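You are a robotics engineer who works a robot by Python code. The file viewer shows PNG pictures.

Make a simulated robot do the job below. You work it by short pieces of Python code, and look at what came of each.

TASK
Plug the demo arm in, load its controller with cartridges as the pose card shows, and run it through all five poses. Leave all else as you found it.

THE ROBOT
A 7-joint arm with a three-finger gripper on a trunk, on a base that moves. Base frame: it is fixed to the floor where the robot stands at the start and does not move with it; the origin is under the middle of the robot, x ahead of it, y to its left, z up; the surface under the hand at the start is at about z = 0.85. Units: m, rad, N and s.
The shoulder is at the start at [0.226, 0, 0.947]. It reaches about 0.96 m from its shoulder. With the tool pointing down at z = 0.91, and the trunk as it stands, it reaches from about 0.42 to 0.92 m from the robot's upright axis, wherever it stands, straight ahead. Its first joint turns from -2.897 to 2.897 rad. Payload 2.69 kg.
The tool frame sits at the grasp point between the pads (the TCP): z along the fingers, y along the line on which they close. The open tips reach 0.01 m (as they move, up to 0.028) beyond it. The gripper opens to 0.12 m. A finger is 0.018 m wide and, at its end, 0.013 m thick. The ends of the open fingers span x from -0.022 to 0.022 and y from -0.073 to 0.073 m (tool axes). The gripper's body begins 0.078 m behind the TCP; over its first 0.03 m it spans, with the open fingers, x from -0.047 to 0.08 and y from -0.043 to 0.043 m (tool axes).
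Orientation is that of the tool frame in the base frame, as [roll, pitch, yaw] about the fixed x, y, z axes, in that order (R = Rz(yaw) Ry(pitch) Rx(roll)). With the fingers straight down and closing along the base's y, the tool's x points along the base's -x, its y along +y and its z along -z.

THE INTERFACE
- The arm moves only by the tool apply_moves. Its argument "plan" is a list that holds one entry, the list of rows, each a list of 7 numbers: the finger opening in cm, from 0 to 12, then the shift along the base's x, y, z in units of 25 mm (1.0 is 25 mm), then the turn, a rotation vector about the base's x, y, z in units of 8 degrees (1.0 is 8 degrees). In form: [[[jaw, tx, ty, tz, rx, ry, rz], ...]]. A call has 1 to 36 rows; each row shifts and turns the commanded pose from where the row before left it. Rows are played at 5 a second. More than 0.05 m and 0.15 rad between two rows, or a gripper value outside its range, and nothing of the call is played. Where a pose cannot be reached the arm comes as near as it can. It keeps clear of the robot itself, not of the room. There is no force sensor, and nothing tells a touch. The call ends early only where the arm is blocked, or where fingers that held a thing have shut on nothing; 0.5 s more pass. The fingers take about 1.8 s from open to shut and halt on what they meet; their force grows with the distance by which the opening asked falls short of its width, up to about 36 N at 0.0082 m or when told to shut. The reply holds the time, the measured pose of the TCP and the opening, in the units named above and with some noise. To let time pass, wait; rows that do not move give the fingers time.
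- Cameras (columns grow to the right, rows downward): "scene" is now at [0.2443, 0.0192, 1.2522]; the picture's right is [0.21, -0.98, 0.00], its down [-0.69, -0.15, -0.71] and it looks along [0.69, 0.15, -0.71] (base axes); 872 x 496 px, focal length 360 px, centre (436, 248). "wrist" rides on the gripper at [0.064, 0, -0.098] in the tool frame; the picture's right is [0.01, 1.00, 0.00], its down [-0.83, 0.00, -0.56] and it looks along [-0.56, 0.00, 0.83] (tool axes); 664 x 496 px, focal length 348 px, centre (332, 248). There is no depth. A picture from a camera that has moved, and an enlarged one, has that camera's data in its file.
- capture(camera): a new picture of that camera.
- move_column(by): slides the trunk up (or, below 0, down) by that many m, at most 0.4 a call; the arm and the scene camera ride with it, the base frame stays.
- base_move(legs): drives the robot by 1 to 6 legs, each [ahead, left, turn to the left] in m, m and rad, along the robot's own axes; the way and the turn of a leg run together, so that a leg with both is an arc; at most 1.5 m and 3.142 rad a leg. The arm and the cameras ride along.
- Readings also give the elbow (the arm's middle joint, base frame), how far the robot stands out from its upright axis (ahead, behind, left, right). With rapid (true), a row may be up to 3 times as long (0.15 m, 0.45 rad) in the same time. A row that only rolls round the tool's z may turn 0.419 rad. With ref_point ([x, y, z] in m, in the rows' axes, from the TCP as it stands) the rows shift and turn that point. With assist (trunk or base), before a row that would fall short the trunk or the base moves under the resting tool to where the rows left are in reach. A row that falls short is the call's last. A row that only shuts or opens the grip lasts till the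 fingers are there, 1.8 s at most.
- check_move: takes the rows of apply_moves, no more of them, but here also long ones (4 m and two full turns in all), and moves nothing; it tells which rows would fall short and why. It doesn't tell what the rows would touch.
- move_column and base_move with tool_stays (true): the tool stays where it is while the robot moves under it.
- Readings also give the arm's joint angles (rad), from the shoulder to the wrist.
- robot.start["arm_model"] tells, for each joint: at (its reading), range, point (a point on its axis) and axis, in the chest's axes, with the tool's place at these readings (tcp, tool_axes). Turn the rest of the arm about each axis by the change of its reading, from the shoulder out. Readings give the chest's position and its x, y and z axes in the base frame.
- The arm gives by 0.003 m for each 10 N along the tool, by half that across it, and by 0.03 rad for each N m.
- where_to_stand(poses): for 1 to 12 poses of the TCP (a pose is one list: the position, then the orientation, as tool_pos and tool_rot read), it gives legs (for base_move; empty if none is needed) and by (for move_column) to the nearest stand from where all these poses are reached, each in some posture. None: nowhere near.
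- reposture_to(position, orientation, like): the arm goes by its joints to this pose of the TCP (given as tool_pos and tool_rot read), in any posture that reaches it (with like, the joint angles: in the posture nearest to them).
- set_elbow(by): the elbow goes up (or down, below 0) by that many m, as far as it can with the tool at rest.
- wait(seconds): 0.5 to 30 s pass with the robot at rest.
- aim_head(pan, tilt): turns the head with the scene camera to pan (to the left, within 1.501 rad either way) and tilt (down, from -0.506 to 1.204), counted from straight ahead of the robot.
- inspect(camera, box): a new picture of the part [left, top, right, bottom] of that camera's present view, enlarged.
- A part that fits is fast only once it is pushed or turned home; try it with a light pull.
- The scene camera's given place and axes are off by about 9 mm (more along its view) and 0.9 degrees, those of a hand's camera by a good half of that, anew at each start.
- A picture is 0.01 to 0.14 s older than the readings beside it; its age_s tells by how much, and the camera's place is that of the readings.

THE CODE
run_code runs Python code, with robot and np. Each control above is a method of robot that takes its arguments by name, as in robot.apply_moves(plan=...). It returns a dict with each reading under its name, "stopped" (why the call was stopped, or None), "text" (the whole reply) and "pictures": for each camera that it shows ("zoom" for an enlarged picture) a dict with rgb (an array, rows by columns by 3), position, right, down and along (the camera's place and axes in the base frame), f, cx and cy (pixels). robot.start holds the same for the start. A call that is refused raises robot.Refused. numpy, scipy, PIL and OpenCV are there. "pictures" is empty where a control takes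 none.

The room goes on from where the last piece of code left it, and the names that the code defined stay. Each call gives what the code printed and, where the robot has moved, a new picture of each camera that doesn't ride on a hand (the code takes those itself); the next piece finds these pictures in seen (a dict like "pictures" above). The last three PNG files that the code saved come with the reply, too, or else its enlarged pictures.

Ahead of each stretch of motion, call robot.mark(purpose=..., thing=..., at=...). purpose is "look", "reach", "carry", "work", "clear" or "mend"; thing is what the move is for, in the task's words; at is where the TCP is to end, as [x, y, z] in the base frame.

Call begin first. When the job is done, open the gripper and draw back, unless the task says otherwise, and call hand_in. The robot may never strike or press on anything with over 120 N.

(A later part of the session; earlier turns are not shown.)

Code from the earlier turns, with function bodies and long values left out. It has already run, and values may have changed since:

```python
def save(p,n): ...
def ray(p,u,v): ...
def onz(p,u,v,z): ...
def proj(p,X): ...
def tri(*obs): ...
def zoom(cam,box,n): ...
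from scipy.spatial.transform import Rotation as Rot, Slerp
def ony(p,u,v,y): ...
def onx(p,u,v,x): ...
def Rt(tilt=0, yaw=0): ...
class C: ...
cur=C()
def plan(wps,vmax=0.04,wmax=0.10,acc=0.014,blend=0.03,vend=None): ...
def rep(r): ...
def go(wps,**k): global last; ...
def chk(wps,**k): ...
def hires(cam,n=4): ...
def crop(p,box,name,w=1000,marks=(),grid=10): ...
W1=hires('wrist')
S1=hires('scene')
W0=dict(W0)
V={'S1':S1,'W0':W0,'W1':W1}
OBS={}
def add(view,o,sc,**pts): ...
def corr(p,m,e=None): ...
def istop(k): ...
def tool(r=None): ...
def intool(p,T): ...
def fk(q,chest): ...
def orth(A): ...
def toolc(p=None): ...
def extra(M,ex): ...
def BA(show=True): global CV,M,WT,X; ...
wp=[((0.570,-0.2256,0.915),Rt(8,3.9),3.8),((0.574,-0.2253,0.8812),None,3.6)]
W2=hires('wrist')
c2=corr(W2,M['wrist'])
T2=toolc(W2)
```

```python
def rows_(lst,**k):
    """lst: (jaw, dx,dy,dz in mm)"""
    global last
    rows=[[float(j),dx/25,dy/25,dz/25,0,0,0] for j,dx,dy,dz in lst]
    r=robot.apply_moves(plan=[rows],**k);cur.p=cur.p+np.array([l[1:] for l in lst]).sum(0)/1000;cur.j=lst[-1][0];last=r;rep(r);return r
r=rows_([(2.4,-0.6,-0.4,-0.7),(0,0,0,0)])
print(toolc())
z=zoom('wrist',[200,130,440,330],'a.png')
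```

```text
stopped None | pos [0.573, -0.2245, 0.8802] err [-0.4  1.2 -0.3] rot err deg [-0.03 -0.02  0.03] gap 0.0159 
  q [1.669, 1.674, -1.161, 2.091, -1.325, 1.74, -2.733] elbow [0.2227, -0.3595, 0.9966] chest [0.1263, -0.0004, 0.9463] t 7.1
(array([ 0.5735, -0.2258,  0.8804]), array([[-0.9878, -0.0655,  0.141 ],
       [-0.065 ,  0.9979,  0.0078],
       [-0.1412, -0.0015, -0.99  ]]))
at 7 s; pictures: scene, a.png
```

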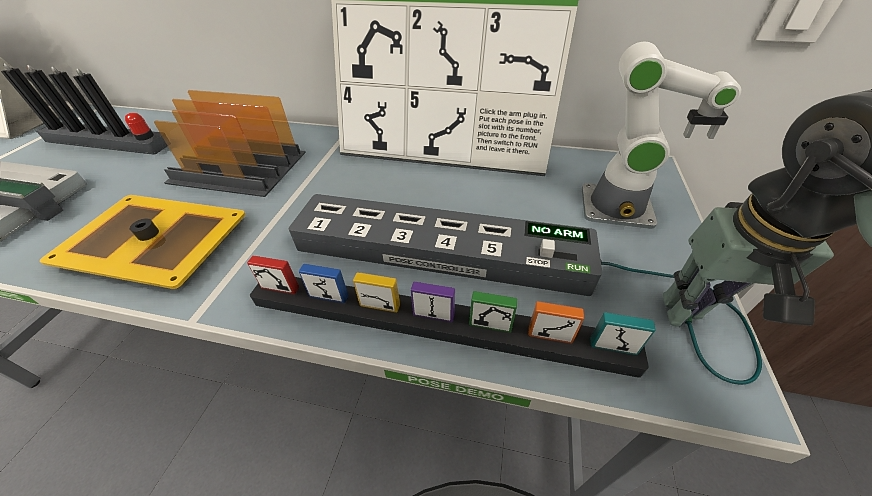

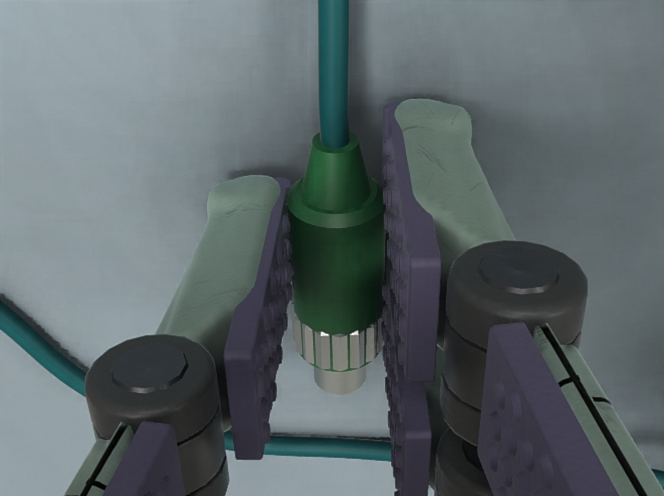

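```python
robot.mark(purpose='carry',thing='plug of the demo arm',at=[0.692,-0.1718,0.9036])
wp=[((0.580,-0.224,0.915),None,None),((0.655,-0.174,0.908),Rt(8,0.3),None),((0.692,-0.1718,0.9036),None,None)]
r=go(wp,vmax=0.022,acc=0.006)
W3=hires('wrist');T3=toolc(W3);print(T3);V['W3']=W3
crop(W3,[0,0,664,496],'a.png',grid=50);crop(W3,[242,160,402,350],'b.png',w=960)
Z=zoom('scene',[570,165,715,247],'c.png')
```

```text
11 rows
stopped None | pos [0.6915, -0.1704, 0.9025] err [-0.5  1.4 -1.1] rot err deg [0.15 0.09 0.21] gap 0.0159 
  q [1.307, 1.787, -1.248, 1.801, -1.351, 1.709, -2.599] elbow [0.349, -0.3288, 1.0361] chest [0.1264, -0.0004, 0.9463] t 9.7
(496, 664, 3) 1392.5 1328.0 992.0
(496, 664, 3) 1392.5 664.0 496.0
(array([ 0.6918, -0.1709,  0.9029]), array([[-0.99  , -0.0099,  0.1409],
       [-0.0098,  1.    ,  0.0009],
       [-0.1409, -0.0005, -0.99  ]]))
a.png origin 0 0 scale 1.5060240963855422
b.png origin 242 160 scale 6.0
at 10 s; pictures: scene, a.png, b.png, c.png
```

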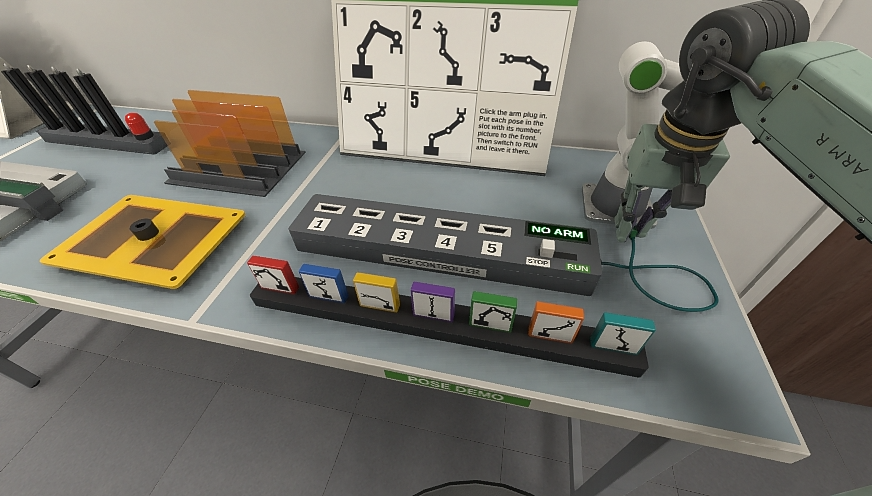

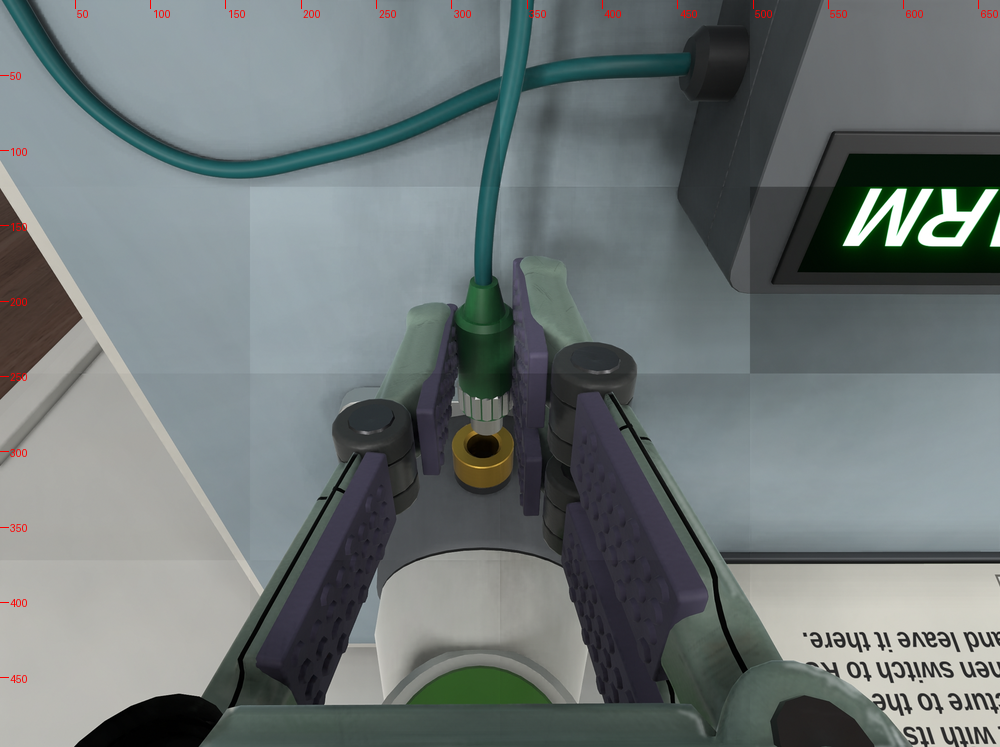

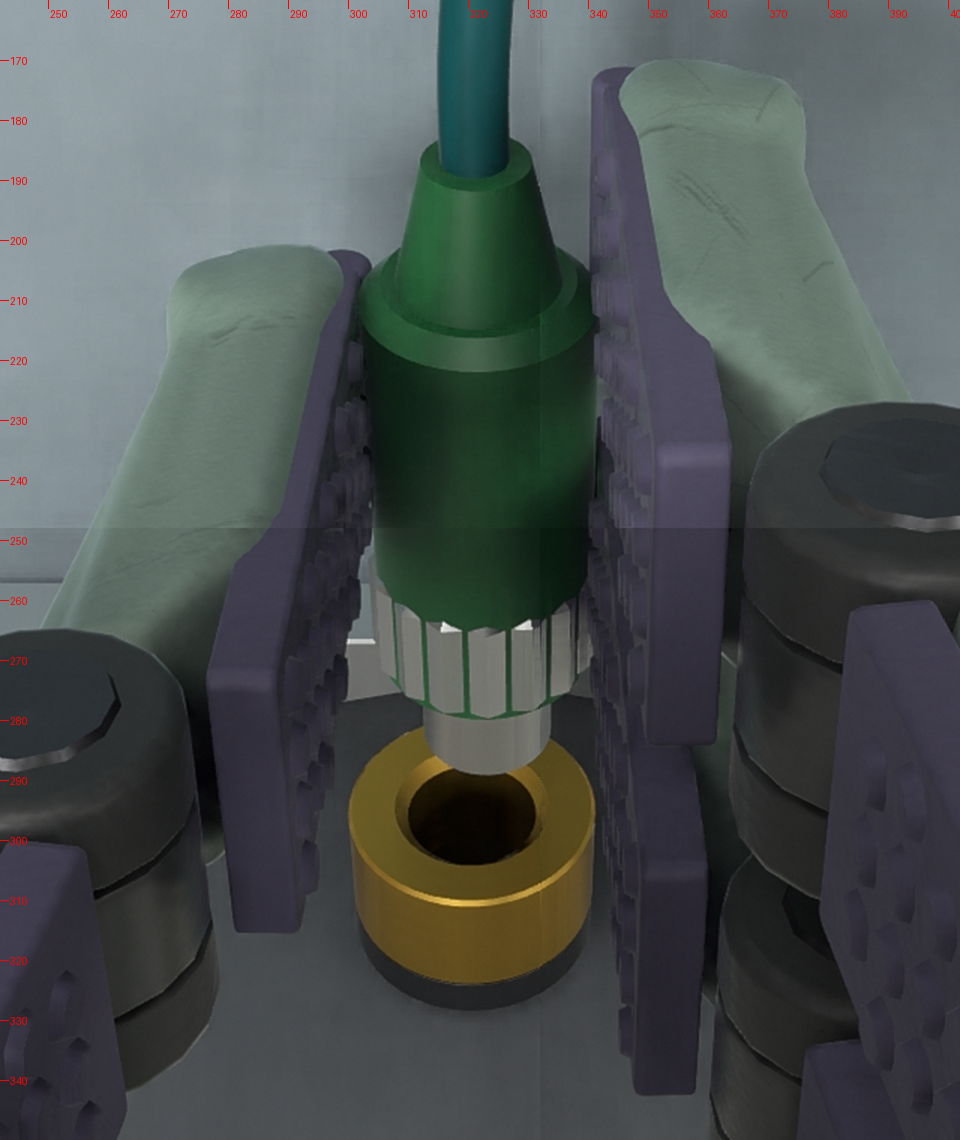

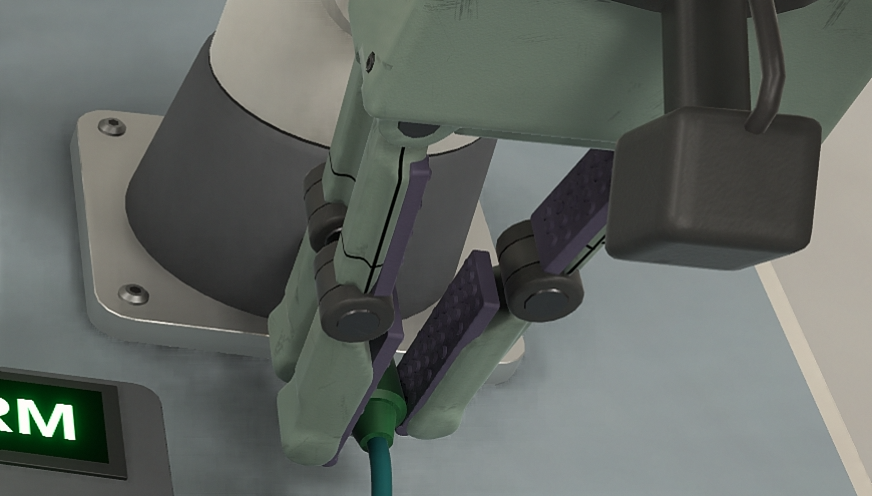

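```python
add('W3',(242,160),6,sock=(471.5,811))
crop(W3,[504,80,664,200],'a.png',w=960)
add('W3',(0,0),1.50602,dFR=(849,153.5),dBR=(797,271))
BA(show=['sock','dFR','dBR','prear'])
Zc=corr(Z,M['scene'])
print(tri((Zc,378,440),(CV['W3'],242+476/6,160+163/6)))
zz=X['prear'][2]+T3[0][2]-0.8804
for n,uv in dict(tail=(476,163),rear=(479,288),ringfront=(486,640),tip=(487,730),tL=(424,730),tR=(550,730)).items():
    P=onz(CV['W3'],242+uv[0]/6,160+uv[1]/6,zz);print(n,P,T3[1].T@(P-T3[0]))
for uv in [(408,818),(535,818),(395,811),(548,811)]:print(onz(CV['W3'],242+uv[0]/6,160+uv[1]/6,X['sock'][2]))
```

```text
a.png origin 504 80 scale 6.0
cost 29.04746189715801 n 105 {'scene': array([ 0.003 ,  0.0041,  0.0089, -0.001 , -0.0181,  0.0091]), 'wrist': array([ 0.0027, -0.0051, -0.0071,  0.0003,  0.0019,  0.0081])} sd [0.0009 0.0011 0.001  0.0023 0.0014 0.001  0.0002 0.0004 0.001  0.0021
 0.0013 0.0008]
[[ 0.0033  0.0044  0.0039 -0.0022 -0.0338  0.0189]
 [-0.0794  0.0081 -0.0233 -0.0255 -0.234  -0.3539]
 [ 0.264  -0.3619 -0.1649 -0.368   0.0073 -0.0241]
 [-0.3765  0.0766 -0.1624  0.1753  0.2259 -0.0602]
 [ 0.1875  0.2736  0.2943  0.1475  0.0112  0.4791]]
[0.0285 0.0269 0.0602 0.0097] [-0.3  0.5  0.1 -0.2  0.2  0.5 -0.3 -1.7  0.   0.6 -0.1 -0.1 -0.1  0.8
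  0.3 -1.3  0.5  0.1 -0.6 -0.1  0.2  0.1  0.3 -0.1  0.2 -0.5] [ 0.0719  0.0031 -0.1009]
dFR [ 0.6401 -0.1032  0.8943] [0.6 0.3 0.9] {'S1': (0.2, 0.0), 'W1': (-0.0, -0.2), 'W2': (-0.0, 0.0), 'W3': (0.1, 0.1)}
dBR [ 0.6647 -0.1032  0.8943] [0.6 0.3 0.9] {'S1': (0.1, 0.1), 'W1': (0.3, -0.1), 'W2': (-0.0, 0.0), 'W3': (-0.1, 0.1)}
sock [ 0.7376 -0.1718  0.8806] [0.8 0.3 1. ] {'S1': (-0.2, -0.1), 'W1': (-0.3, 0.2), 'W2': (0.1, 0.0), 'W3': (0.0, -0.1)}
prear [ 0.5672 -0.2255  0.8578] [0.7 0.2 1. ] {'S1': (0.0, -0.2), 'W1': (0.1, 0.1), 'W2': (-0.0, -0.2)}
(array([ 0.6764, -0.1708,  0.8806]), [array([0.4, 0.4]), array([0.2, 0.2])])
tail [ 0.6765 -0.1709  0.8803] [0.0184 0.0002 0.0202]
rear [ 0.6859 -0.1708  0.8803] [0.009  0.0002 0.0216]
ringfront [ 0.7183 -0.1705  0.8803] [-0.023   0.0001  0.0261]
tip [ 0.7282 -0.1705  0.8803] [-0.0329  0.      0.0275]
tL [ 0.7283 -0.1755  0.8803] [-0.0328 -0.0049  0.0275]
tR [ 0.7282 -0.1655  0.8803] [-0.0329  0.005   0.0275]
[ 0.7386 -0.177   0.8806]
[ 0.7385 -0.1666  0.8806]
[ 0.7377 -0.1781  0.8806]
[ 0.7377 -0.1656  0.8806]
at 10 s; pictures: a.png
```

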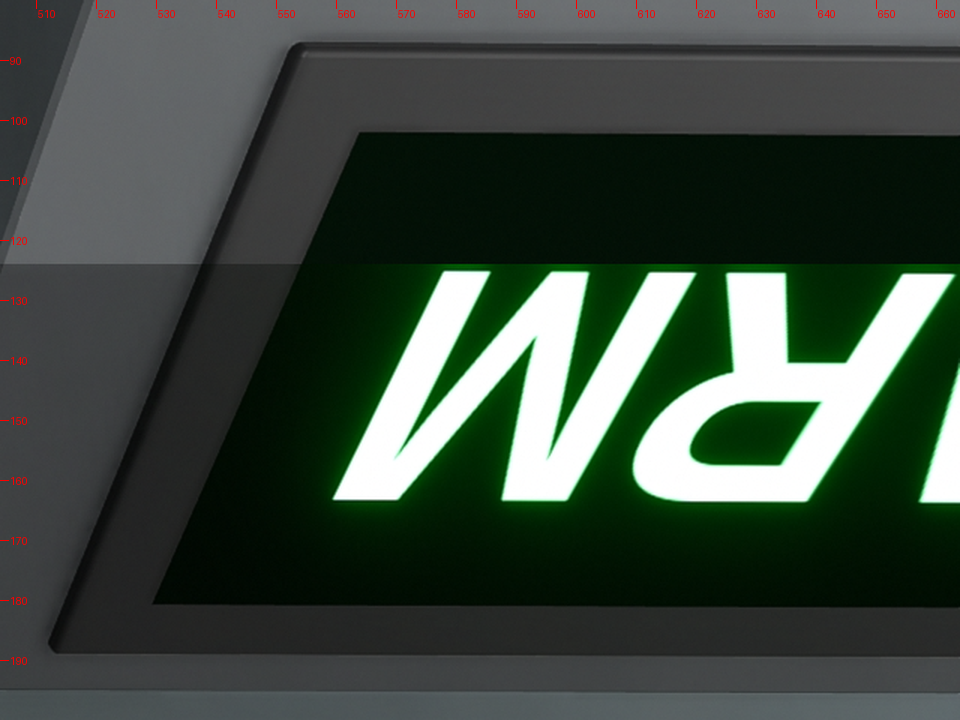

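```python
robot.mark(purpose='work',thing='plug of the demo arm',at=[0.713,-0.172,0.9036])
r=rows_([(0,3,-0.5,0),(0,3,-0.1,0),(0,2,0,0)])
TIP=np.array([-0.0329,0,0.0275])
def st():
    T=toolc();print('tcp',T[0],'err mm',np.round((T[0]-cur.p)*1000,1),'rot',np.round(Rot.from_matrix(T[1]@cur.R.T).as_rotvec(degrees=True),2),'tip',T[0]+T[1]@TIP);return T
st();z=zoom('wrist',[255,220,388,320],'a.png')
```

```text
stopped None | pos [0.6999, -0.172, 0.9038] err [-0.1  0.4  0.2] rot err deg [0.15 0.09 0.21] gap 0.0159 
  q [1.288, 1.789, -1.255, 1.77, -1.356, 1.709, -2.611] elbow [0.3559, -0.3253, 1.0346] chest [0.1261, -0.0003, 0.9464] t 10.7
tcp [ 0.6998 -0.1728  0.903 ] err mm [-0.2 -0.4 -0.6] rot [ 0.01 -0.02  0.08] tip [ 0.7362 -0.1725  0.8804]
at 11 s; pictures: scene, a.png
```

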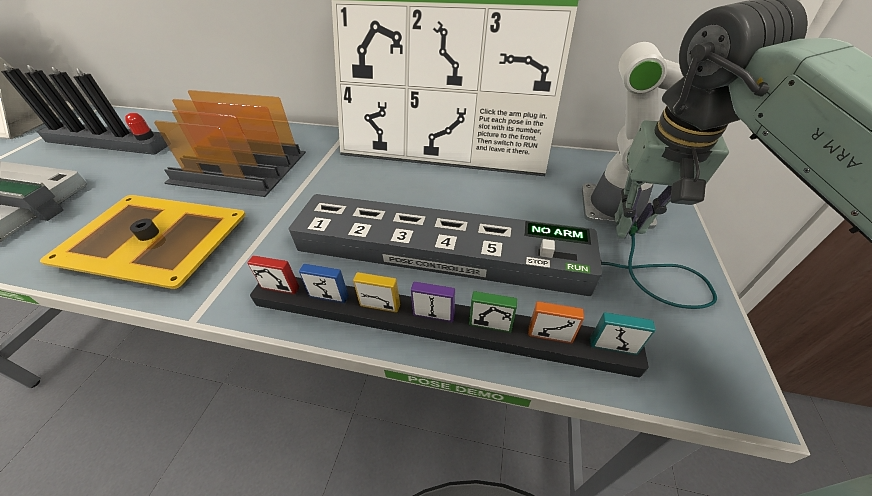

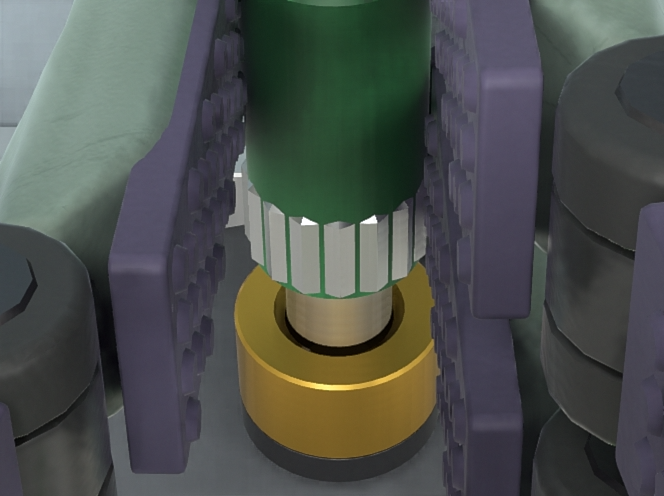

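```python
r=rows_([(0,2.5,0.1,0.1),(0,3,0.1,0),(0,3,0,0),(0,2.5,0,0),(0,1.5,0,0)])
st();z=zoom('wrist',[222,160,421,310],'a.png')
```

```text
stopped None | pos [0.7079, -0.1711, 0.9048] err [-4.6  1.1  1.1] rot err deg [-0.04  0.67  0.13] gap 0.0159 
  q [1.257, 1.794, -1.267, 1.73, -1.36, 1.716, -2.62] elbow [0.3658, -0.3204, 1.0382] chest [0.126, -0.0005, 0.9473] t 11.9
tcp [ 0.7094 -0.1715  0.905 ] err mm [-3.1  0.7  1.3] rot [-0.05  0.47  0.07] tip [ 0.7456 -0.1713  0.882 ]
at 12 s; pictures: scene, a.png
```

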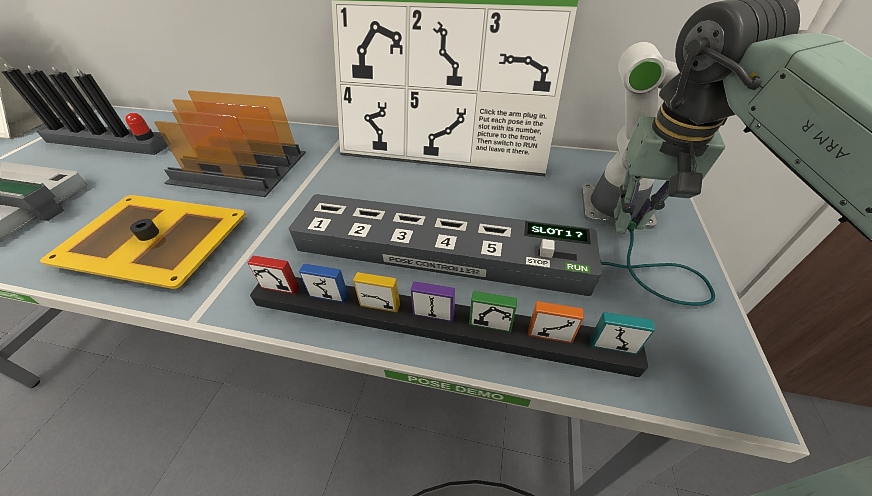

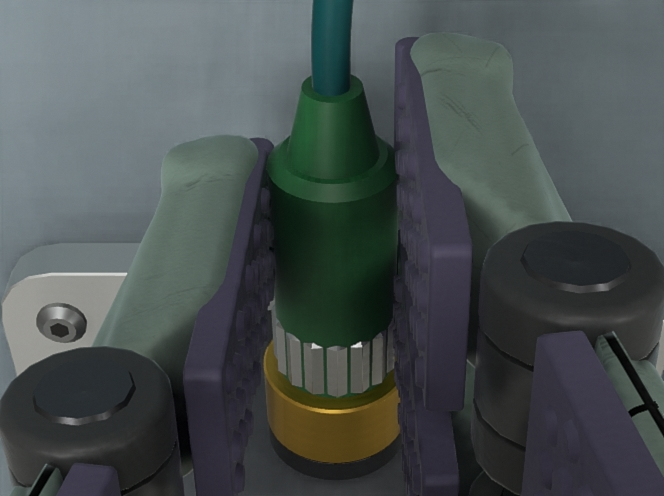

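```python
z=zoom('wrist',[267,235,378,318],'a.png');zc=corr(z,M['wrist'])
for dx in(0,-0.001,-0.002): print(dx,proj(zc,X['sock']+[dx,0,0.008]))
print('rim',proj(zc,X['sock']+[0.0003,0,0.0107]),'W3 rim',(proj(CV['W3'],X['sock']+[0.0003,0,0.0107])-[242,160])*6)
print('ring front',onz(CV['W3'],242+487/6,160+719/6,0.8803+0.008),'tip',onz(CV['W3'],242+487/6,160+775/6,0.8803+0.005))
```

```text
0 [328.7065 272.445 ]
-0.001 [328.5479 263.1068]
-0.002 [328.3879 253.6884]
rim [328.2038 302.0361] W3 rim [469.2352 917.8162]
ring front [ 0.7184 -0.1704  0.8883] tip [ 0.7279 -0.1704  0.8853]
at 12 s; pictures: a.png
```

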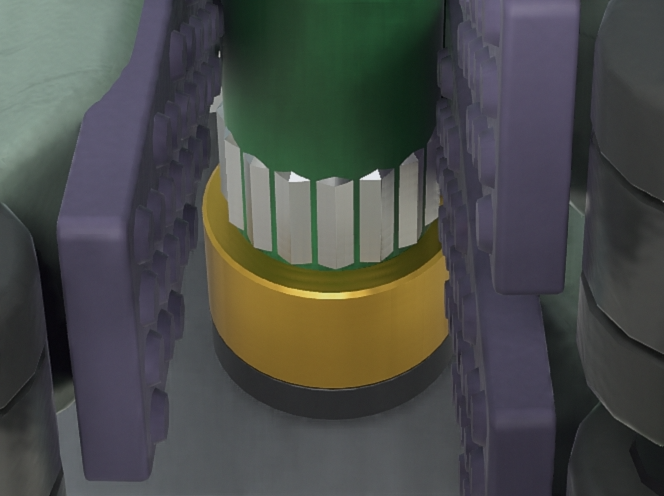

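```python
r=rows_([(0,1.3,0,0),(0,1.2,0,0)])
st();z=zoom('wrist',[267,235,378,318],'a.png')
```

```text
stopped None | pos [0.7081, -0.1712, 0.905] err [-6.9  1.   1.3] rot err deg [0.14 1.01 0.21] gap 0.0159 
  q [1.253, 1.794, -1.271, 1.723, -1.356, 1.721, -2.623] elbow [0.3687, -0.3224, 1.0371] chest [0.1256, -0.0004, 0.9474] t 12.5
tcp [ 0.7099 -0.1721  0.9051] err mm [-5.1  0.1  1.4] rot [-0.05  0.88  0.15] tip [ 0.746  -0.1718  0.8819]
at 13 s; pictures: scene, a.png
```

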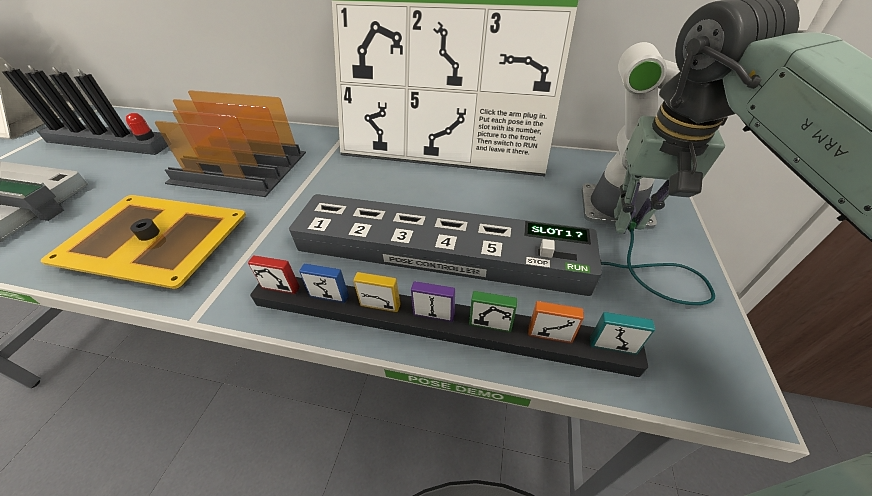

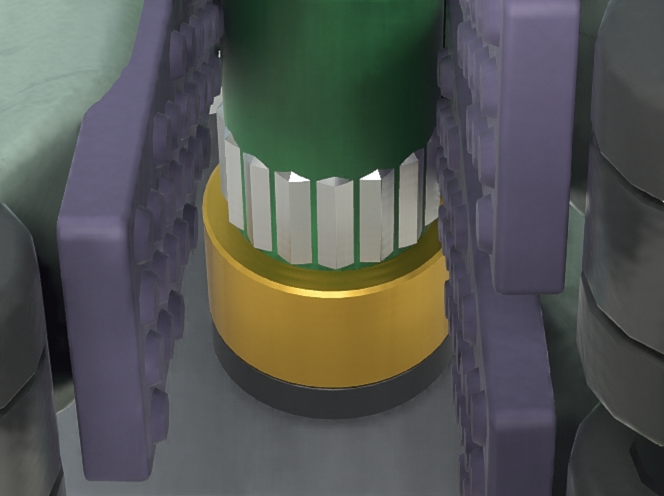

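```python
r=rows_([(0,-2.5,0,0),(0,-3,0,0),(0,-1.8,0,0)])
st();z=zoom('wrist',[267,235,378,318],'a.png')
```

```text
stopped None | pos [0.7075, -0.1711, 0.9044] err [-0.2  1.1  0.7] rot err deg [ 0.03 -0.19  0.08] gap 0.0159 
  q [1.269, 1.791, -1.262, 1.747, -1.365, 1.705, -2.615] elbow [0.3625, -0.3213, 1.0354] chest [0.1266, 0.0003, 0.9462] t 13.5
tcp [ 0.709  -0.1714  0.9043] err mm [1.3 0.8 0.6] rot [-0.16 -0.37  0.09] tip [ 0.7455 -0.1712  0.8819]
at 14 s; pictures: scene, a.png
```

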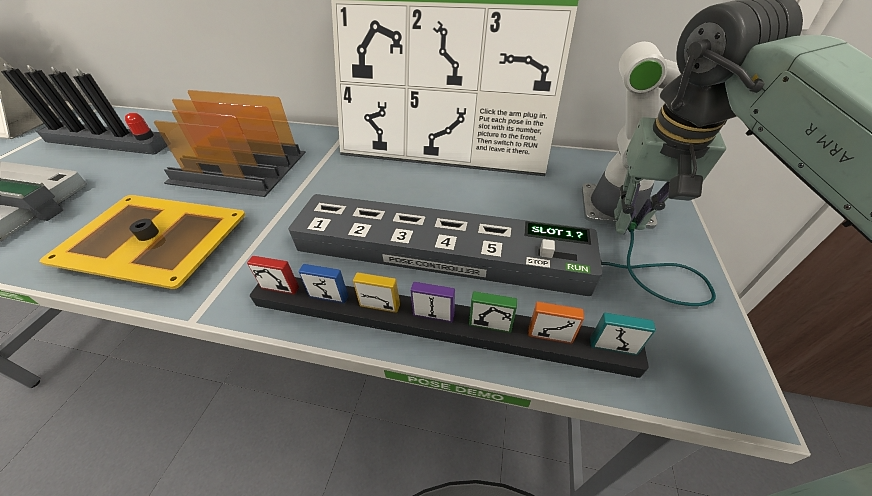

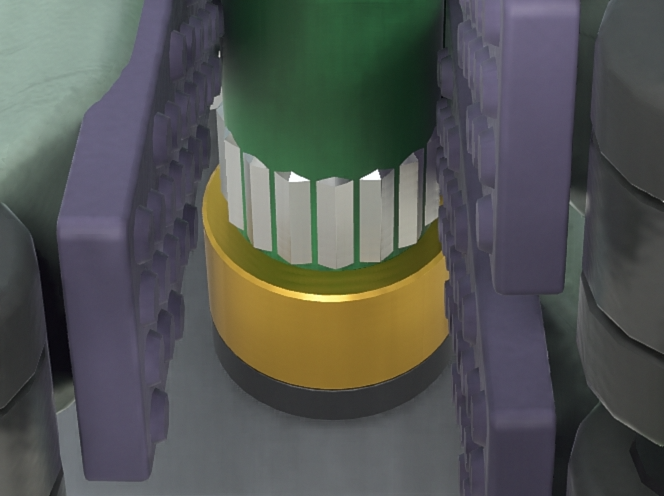

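```python
crop(S1,[455,280,665,385],'a.png',w=1470);crop(W1,[484,0,664,90],'b.png',w=1080);crop(S1,[385,203,520,262],'c.png',w=1350)
```

```text
a.png origin 455 280 scale 7.0
b.png origin 484 0 scale 6.0
c.png origin 385 203 scale 10.0
at 14 s; pictures: a.png, b.png, c.png
```

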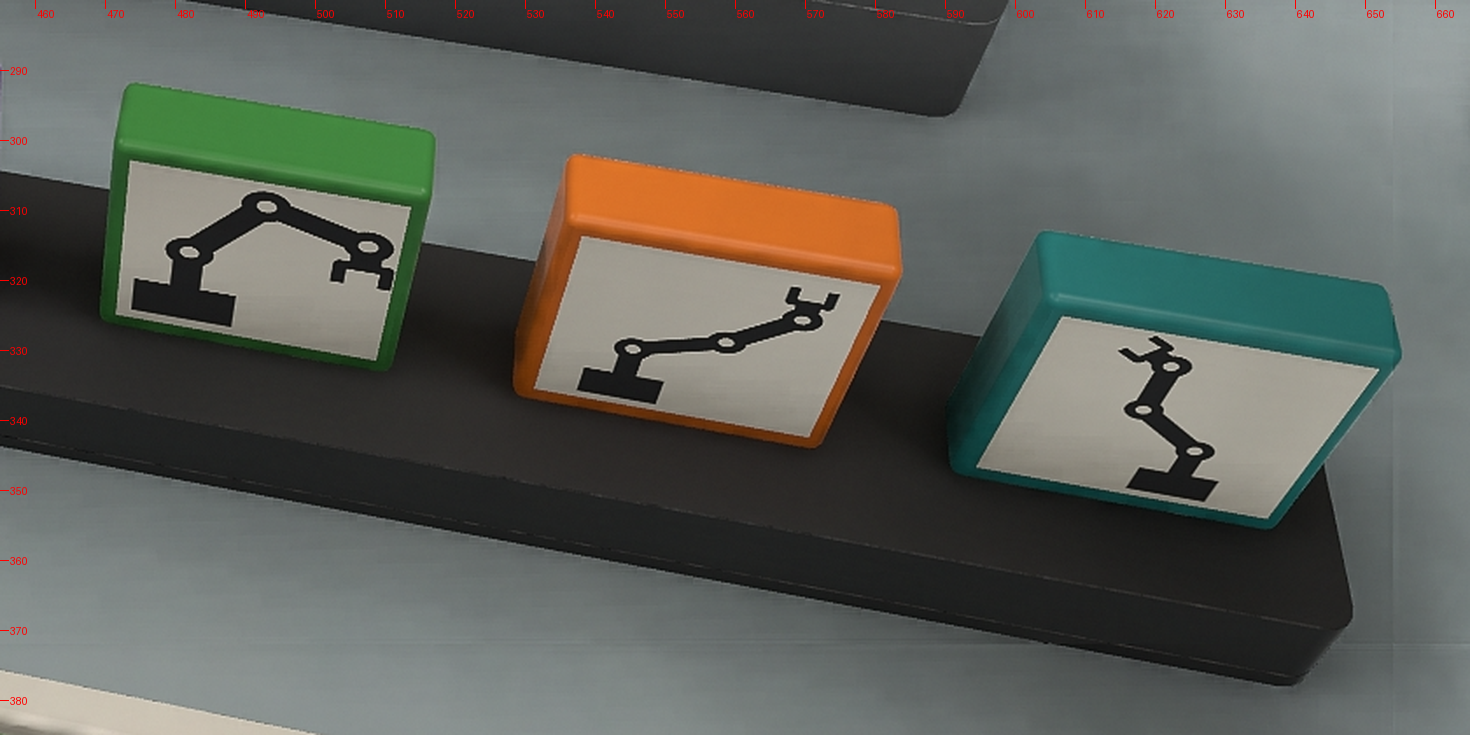

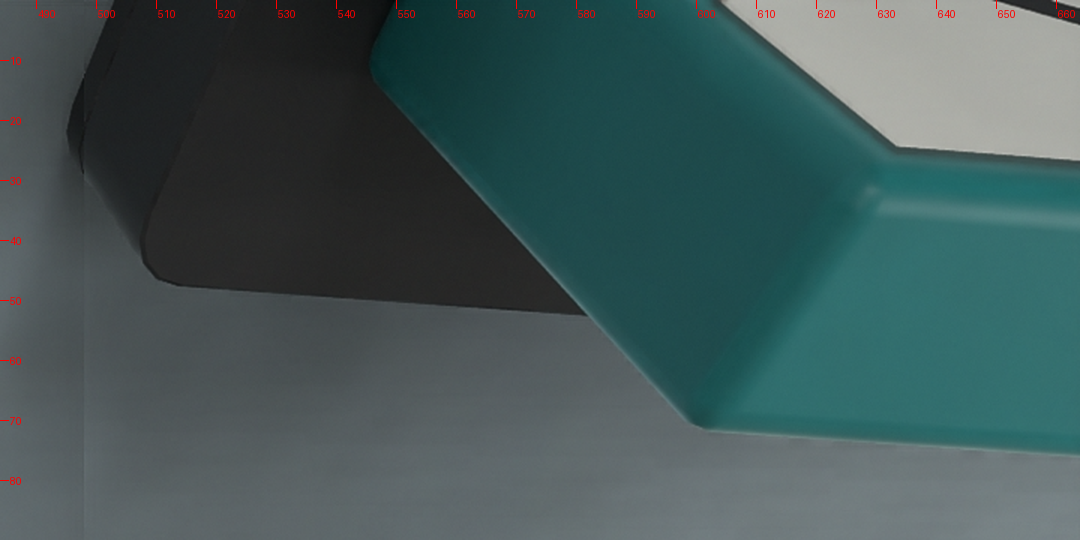

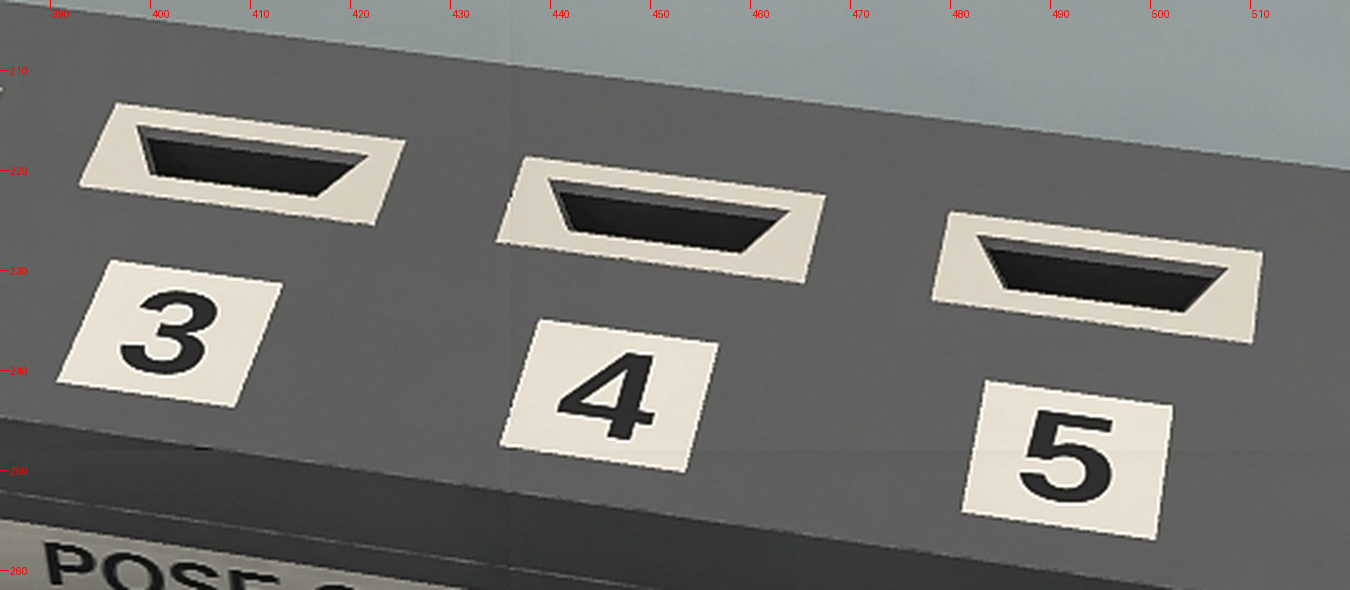

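```python
crop(S1,[240,245,460,335],'d.png',w=1540);crop(W0,[0,0,200,110],'e.png',w=1000)
```

```text
d.png origin 240 245 scale 7.0
e.png origin 0 0 scale 5.0
at 14 s; pictures: d.png, e.png
```

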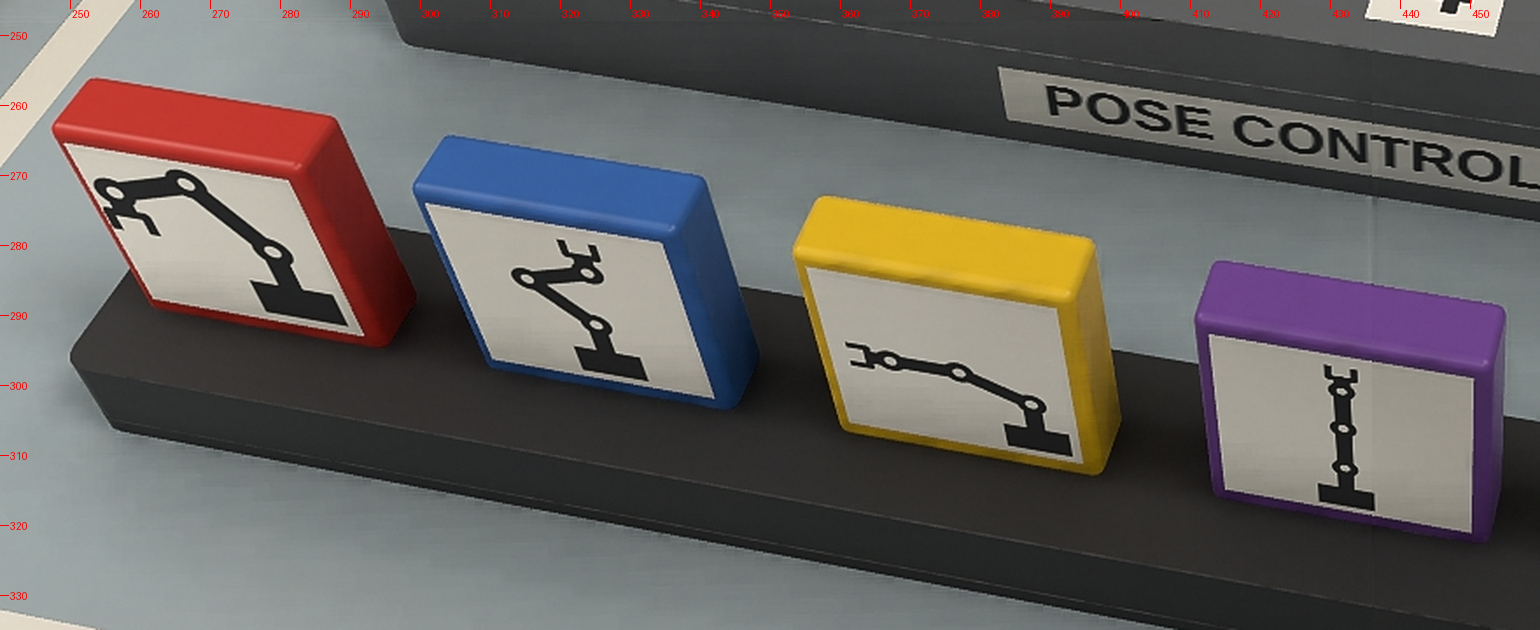

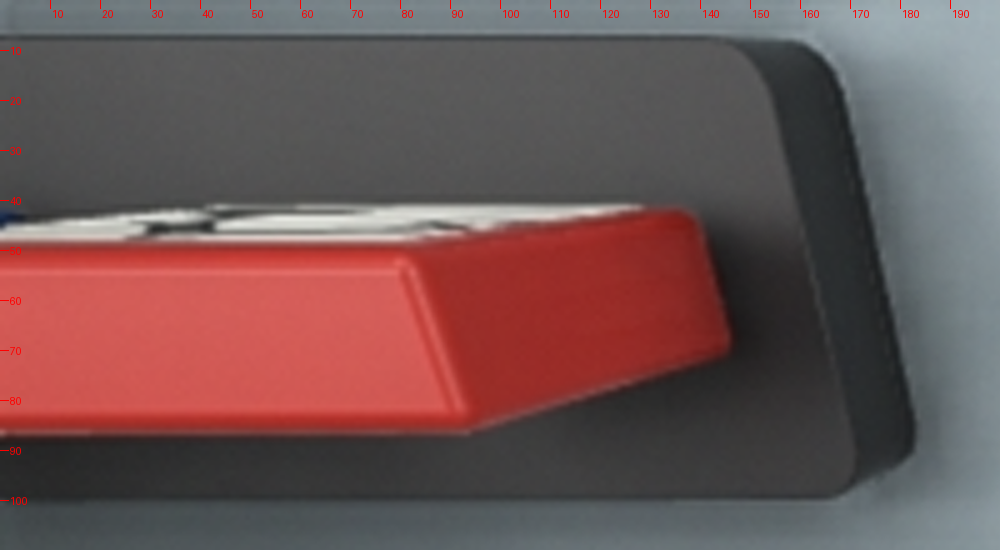

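```python
add('S1',(455,280),7,GTL=(129,160),GTR=(412,207),GBR=(376,361),GBL=(116,315),OTL=(581,236),OTR=(881,286),OBR=(809,438),OBL=(533,389),TTL=(1061,316),TTR=(1380,369),TBR=(1269,518),TBL=(976,467))
add('S1',(240,245),7,RTL=(63,142),RTR=(290,180),RBR=(364,336),RBL=(152,298),BTL=(424,203),BTR=(663,242),BBR=(715,399),BBL=(491,359),YTL=(805,267),YTR=(1058,309),YBR=(1083,463),YBL=(847,423),PTL=(1208,334),PTR=(1474,378),PBR=(1472,533),PBL=(1224,489))
add('S1',(385,203),10,s3BR=(406,141),s3FR=(374,225),s4BL=(525,157),s4BR=(826,195),s4FR=(804,283),s4FL=(495,242),n3BR=(283,283),n3FR=(234,407),n4BL=(540,319),n4BR=(719,343),n4FR=(684,472),n4FL=(499,445))
add('W1',(484,0),6,TTR=(896,146));add('W0',(0,0),5,RBL=(644,206))
BA(show=['TTR','RBL','s1FL','s5BR','runBR'])
xf=lambda y:np.interp(y,[X['TTR'][1],X['RBL'][1]],[X['TTR'][0],X['RBL'][0]])
CART={}
for c in 'RBYPGOT':
    Ps=[]
    for k in('TL','TR','BR','BL'):
        P=onx(CV['S1'],*OBS[c+k]['S1'],0.49);Ps.append(onx(CV['S1'],*OBS[c+k]['S1'],xf(P[1])))
    Ps=np.array(Ps);CART[c]=Ps.mean(0);print(c,CART[c],'w',Ps[0,1]-Ps[1,1],'h',Ps[0,2]-Ps[3,2],Ps[:,1],Ps[:,2])
ZT=X['s5BR'][2];SLOT={}
for i in range(1,6):
    Ps=np.array([onz(CV['S1'],*OBS['s%d%s'%(i,k)]['S1'],ZT) for k in('BL','BR','FR','FL')]);SLOT[i]=Ps.mean(0);print(i,SLOT[i])
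print([onz(CV['S1'],385+x/10,203+y/10,ZT)-SLOT[5] for x,y in[(976,235),(1229,268),(1184,313),(1004,288)]])
zt=CART['R'][2]+0.024
print('top back edge',onz(CV['W0'],60,86.7,zt-0.001),onz(CV['W0'],60,48.4,zt-0.003),onz(CV['W1'],484+800/6,436/6,zt-0.0006))
```

```text
cost 30.181874818428142 n 107 {'scene': array([ 0.0034,  0.0041,  0.009 , -0.001 , -0.0185,  0.0092]), 'wrist': array([ 0.0028, -0.0052, -0.0071,  0.0001,  0.0016,  0.0082])} sd [0.0008 0.0011 0.001  0.0023 0.0014 0.001  0.0002 0.0004 0.001  0.0021
 0.0012 0.0008]
[[ 0.0037  0.0044  0.0039 -0.0021 -0.0343  0.0192]
 [-0.0781  0.0176 -0.0477 -0.1037 -0.335  -0.2827]
 [ 0.282  -0.3783 -0.153  -0.3532  0.0568 -0.0789]
 [-0.3721  0.0859 -0.1535  0.2464  0.2777 -0.0403]
 [ 0.1671  0.2559  0.2979  0.1455  0.0033  0.4556]]
[0.0285 0.0269 0.0602 0.0097] [-0.3  0.5  0.1 -0.2  0.2  0.5 -0.3 -1.7  0.   0.6 -0.1 -0.1 -0.1  0.8
  0.3 -1.3  0.5  0.1 -0.6 -0.1  0.2  0.1  0.3 -0.1  0.2 -0.5] [ 0.0719  0.0031 -0.1009]
runBR [ 0.5955 -0.1022  0.8931] [0.6 0.3 0.9] {'S1': (-0.1, 0.0), 'W1': (-0.1, -0.1), 'W2': (0.1, 0.0)}
s5BR [0.6503 0.0021 0.8931] [0.6 0.4 0.9] {'S1': (0.0, -0.0), 'W1': (0.0, 0.0)}
s1FL [0.6302 0.3036 0.8931] [0.6 0.3 0.9] {'S1': (-0.0, 0.0), 'W0': (-0.0, 0.0)}
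TTR [ 0.4894 -0.1492  0.918 ] [0.6 0.3 0.9] {'S1': (-0.0, -0.1), 'W1': (-0.0, -0.0)}
RBL [0.4886 0.3142 0.8747] [0.6 0.4 0.9] {'S1': (0.1, -0.2), 'W0': (0.0, -0.1)}
R [0.4886 0.2924 0.8962] w 0.04438661342339845 h 0.04393740647837041 [0.3144 0.27   0.2705 0.3146] [0.9182 0.9182 0.8741 0.8742]
B [0.4887 0.2225 0.896 ] w 0.04437643880987127 h 0.044009027904843734 [0.2445 0.2001 0.2004 0.2448] [0.918  0.9182 0.8739 0.874 ]
Y [0.4888 0.1526 0.896 ] w 0.044411015903396744 h 0.0441673923530117 [0.1746 0.1302 0.1305 0.175 ] [0.9179 0.9179 0.8743 0.8737]
P [0.489  0.0825 0.896 ] w 0.044107890253774214 h 0.04396169945047523 [0.1046 0.0605 0.0604 0.1047] [0.9179 0.9181 0.874  0.874 ]
G [0.4891 0.0126 0.8959] w 0.044255826492431566 h 0.04416398971821245 [ 0.0347 -0.0095 -0.0094  0.0345] [0.918  0.918  0.8739 0.8738]
O [ 0.4892 -0.0573  0.8958] w 0.044191980952996666 h 0.04402688267829846 [-0.0352 -0.0794 -0.0794 -0.0352] [0.9178 0.9179 0.8738 0.8738]
T [ 0.4893 -0.1273  0.896 ] w 0.044147270182546355 h 0.04388781704587408 [-0.1051 -0.1493 -0.1494 -0.1053] [0.9179 0.918  0.8743 0.874 ]
1 [0.64   0.2807 0.8931]
2 [0.64   0.2167 0.8931]
3 [0.6401 0.1527 0.8931]
4 [0.6401 0.0888 0.8931]
5 [0.6403 0.0249 0.8931]
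[array([0.0053, 0.0183, 0.    ]), array([ 0.0054, -0.0183,  0.    ]), array([-0.0054, -0.0128,  0.    ]), array([-0.0052,  0.0129,  0.    ])]
top back edge [0.5032 0.3011 0.9192] [0.489  0.306  0.9172] [ 0.5035 -0.1445  0.9196]
at 14 s; pictures: none, as the robot has not moved
```

```python
RC=Rt(0,-89.92);ZG=0.922
cx=lambda c:CART[c][0]+0.0073
wp=[((0.700,-0.172,0.955),None,None),((0.66,-0.145,0.98),Rt(6,-12),None),((cx('G'),CART['G'][1],0.98),RC,None),((cx('G'),CART['G'][1],ZG),None,3.2)]
chk(wp,vmax=0.035,wmax=0.135,acc=0.009)
robot.mark(purpose='clear',thing='plug of the demo arm',at=[0.70,-0.172,0.955])
r=rows_([(0,1.5,0.3,0.3),(3.6,0,0,0)])
z=zoom('wrist',[222,160,421,310],'a.png')
```

```text
19 every row is in reach
stopped None | pos [0.7093, -0.171, 0.9027] err [ 0.1  0.9 -1.3] rot err deg [-0.21  0.21 -0.01] gap 0.0356 
  q [1.262, 1.792, -1.267, 1.742, -1.365, 1.709, -2.613] elbow [0.3642, -0.3212, 1.0363] chest [0.1264, 0.0003, 0.9462] t 14.4
at 14 s; pictures: scene, a.png
```

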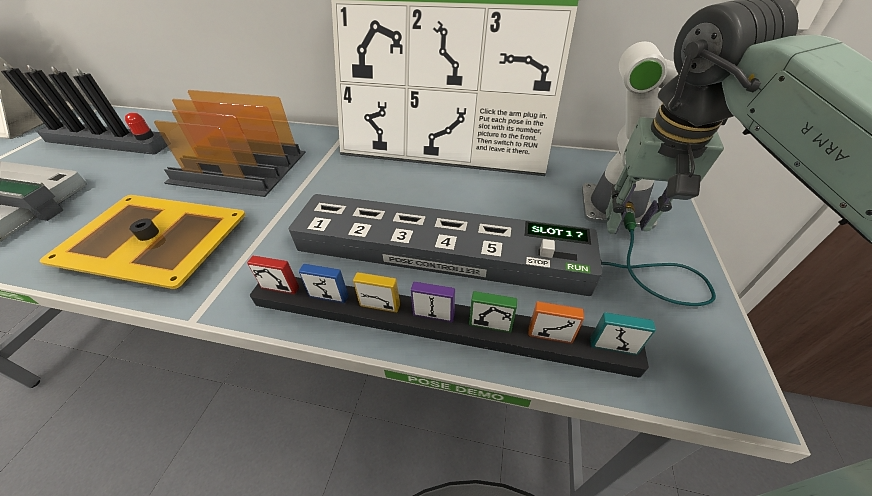

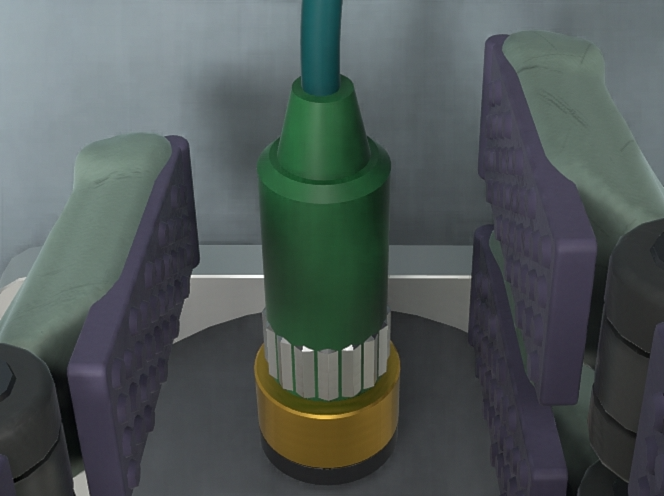

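```python
robot.mark(purpose='reach',thing='green cartridge (pose 1)',at=[float(cx('G')),float(CART['G'][1]),ZG])
r=go(wp,vmax=0.035,wmax=0.135,acc=0.009)
TIP=np.array([0,0,0.05]);st()
W4=hires('wrist');V['W4']=W4
crop(W4,[0,0,664,496],'a.png',w=1328,grid=50)
Z=zoom('scene',[420,250,565,345],'b.png')
```

```text
19 rows
stopped None | pos [0.496, 0.0139, 0.922] err [-0.4  1.3  0. ] rot err deg [0.11 0.15 0.28] gap 0.0329 
  q [1.309, 1.962, -0.995, 2.347, -0.89, 1.663, -0.387] elbow [0.3374, -0.3048, 1.101] chest [0.1264, 0.0003, 0.9465] t 18.6
tcp [0.4959 0.0144 0.9221] err mm [-0.5  1.9  0.1] rot [-0.15  0.38  0.21] tip [0.4955 0.0143 0.8721]
(496, 664, 3) 1392.5 1328.0 992.0
(496, 664, 3) 1392.5 664.0 496.0
a.png origin 0 0 scale 2.0
at 19 s; pictures: scene, a.png, b.png
```

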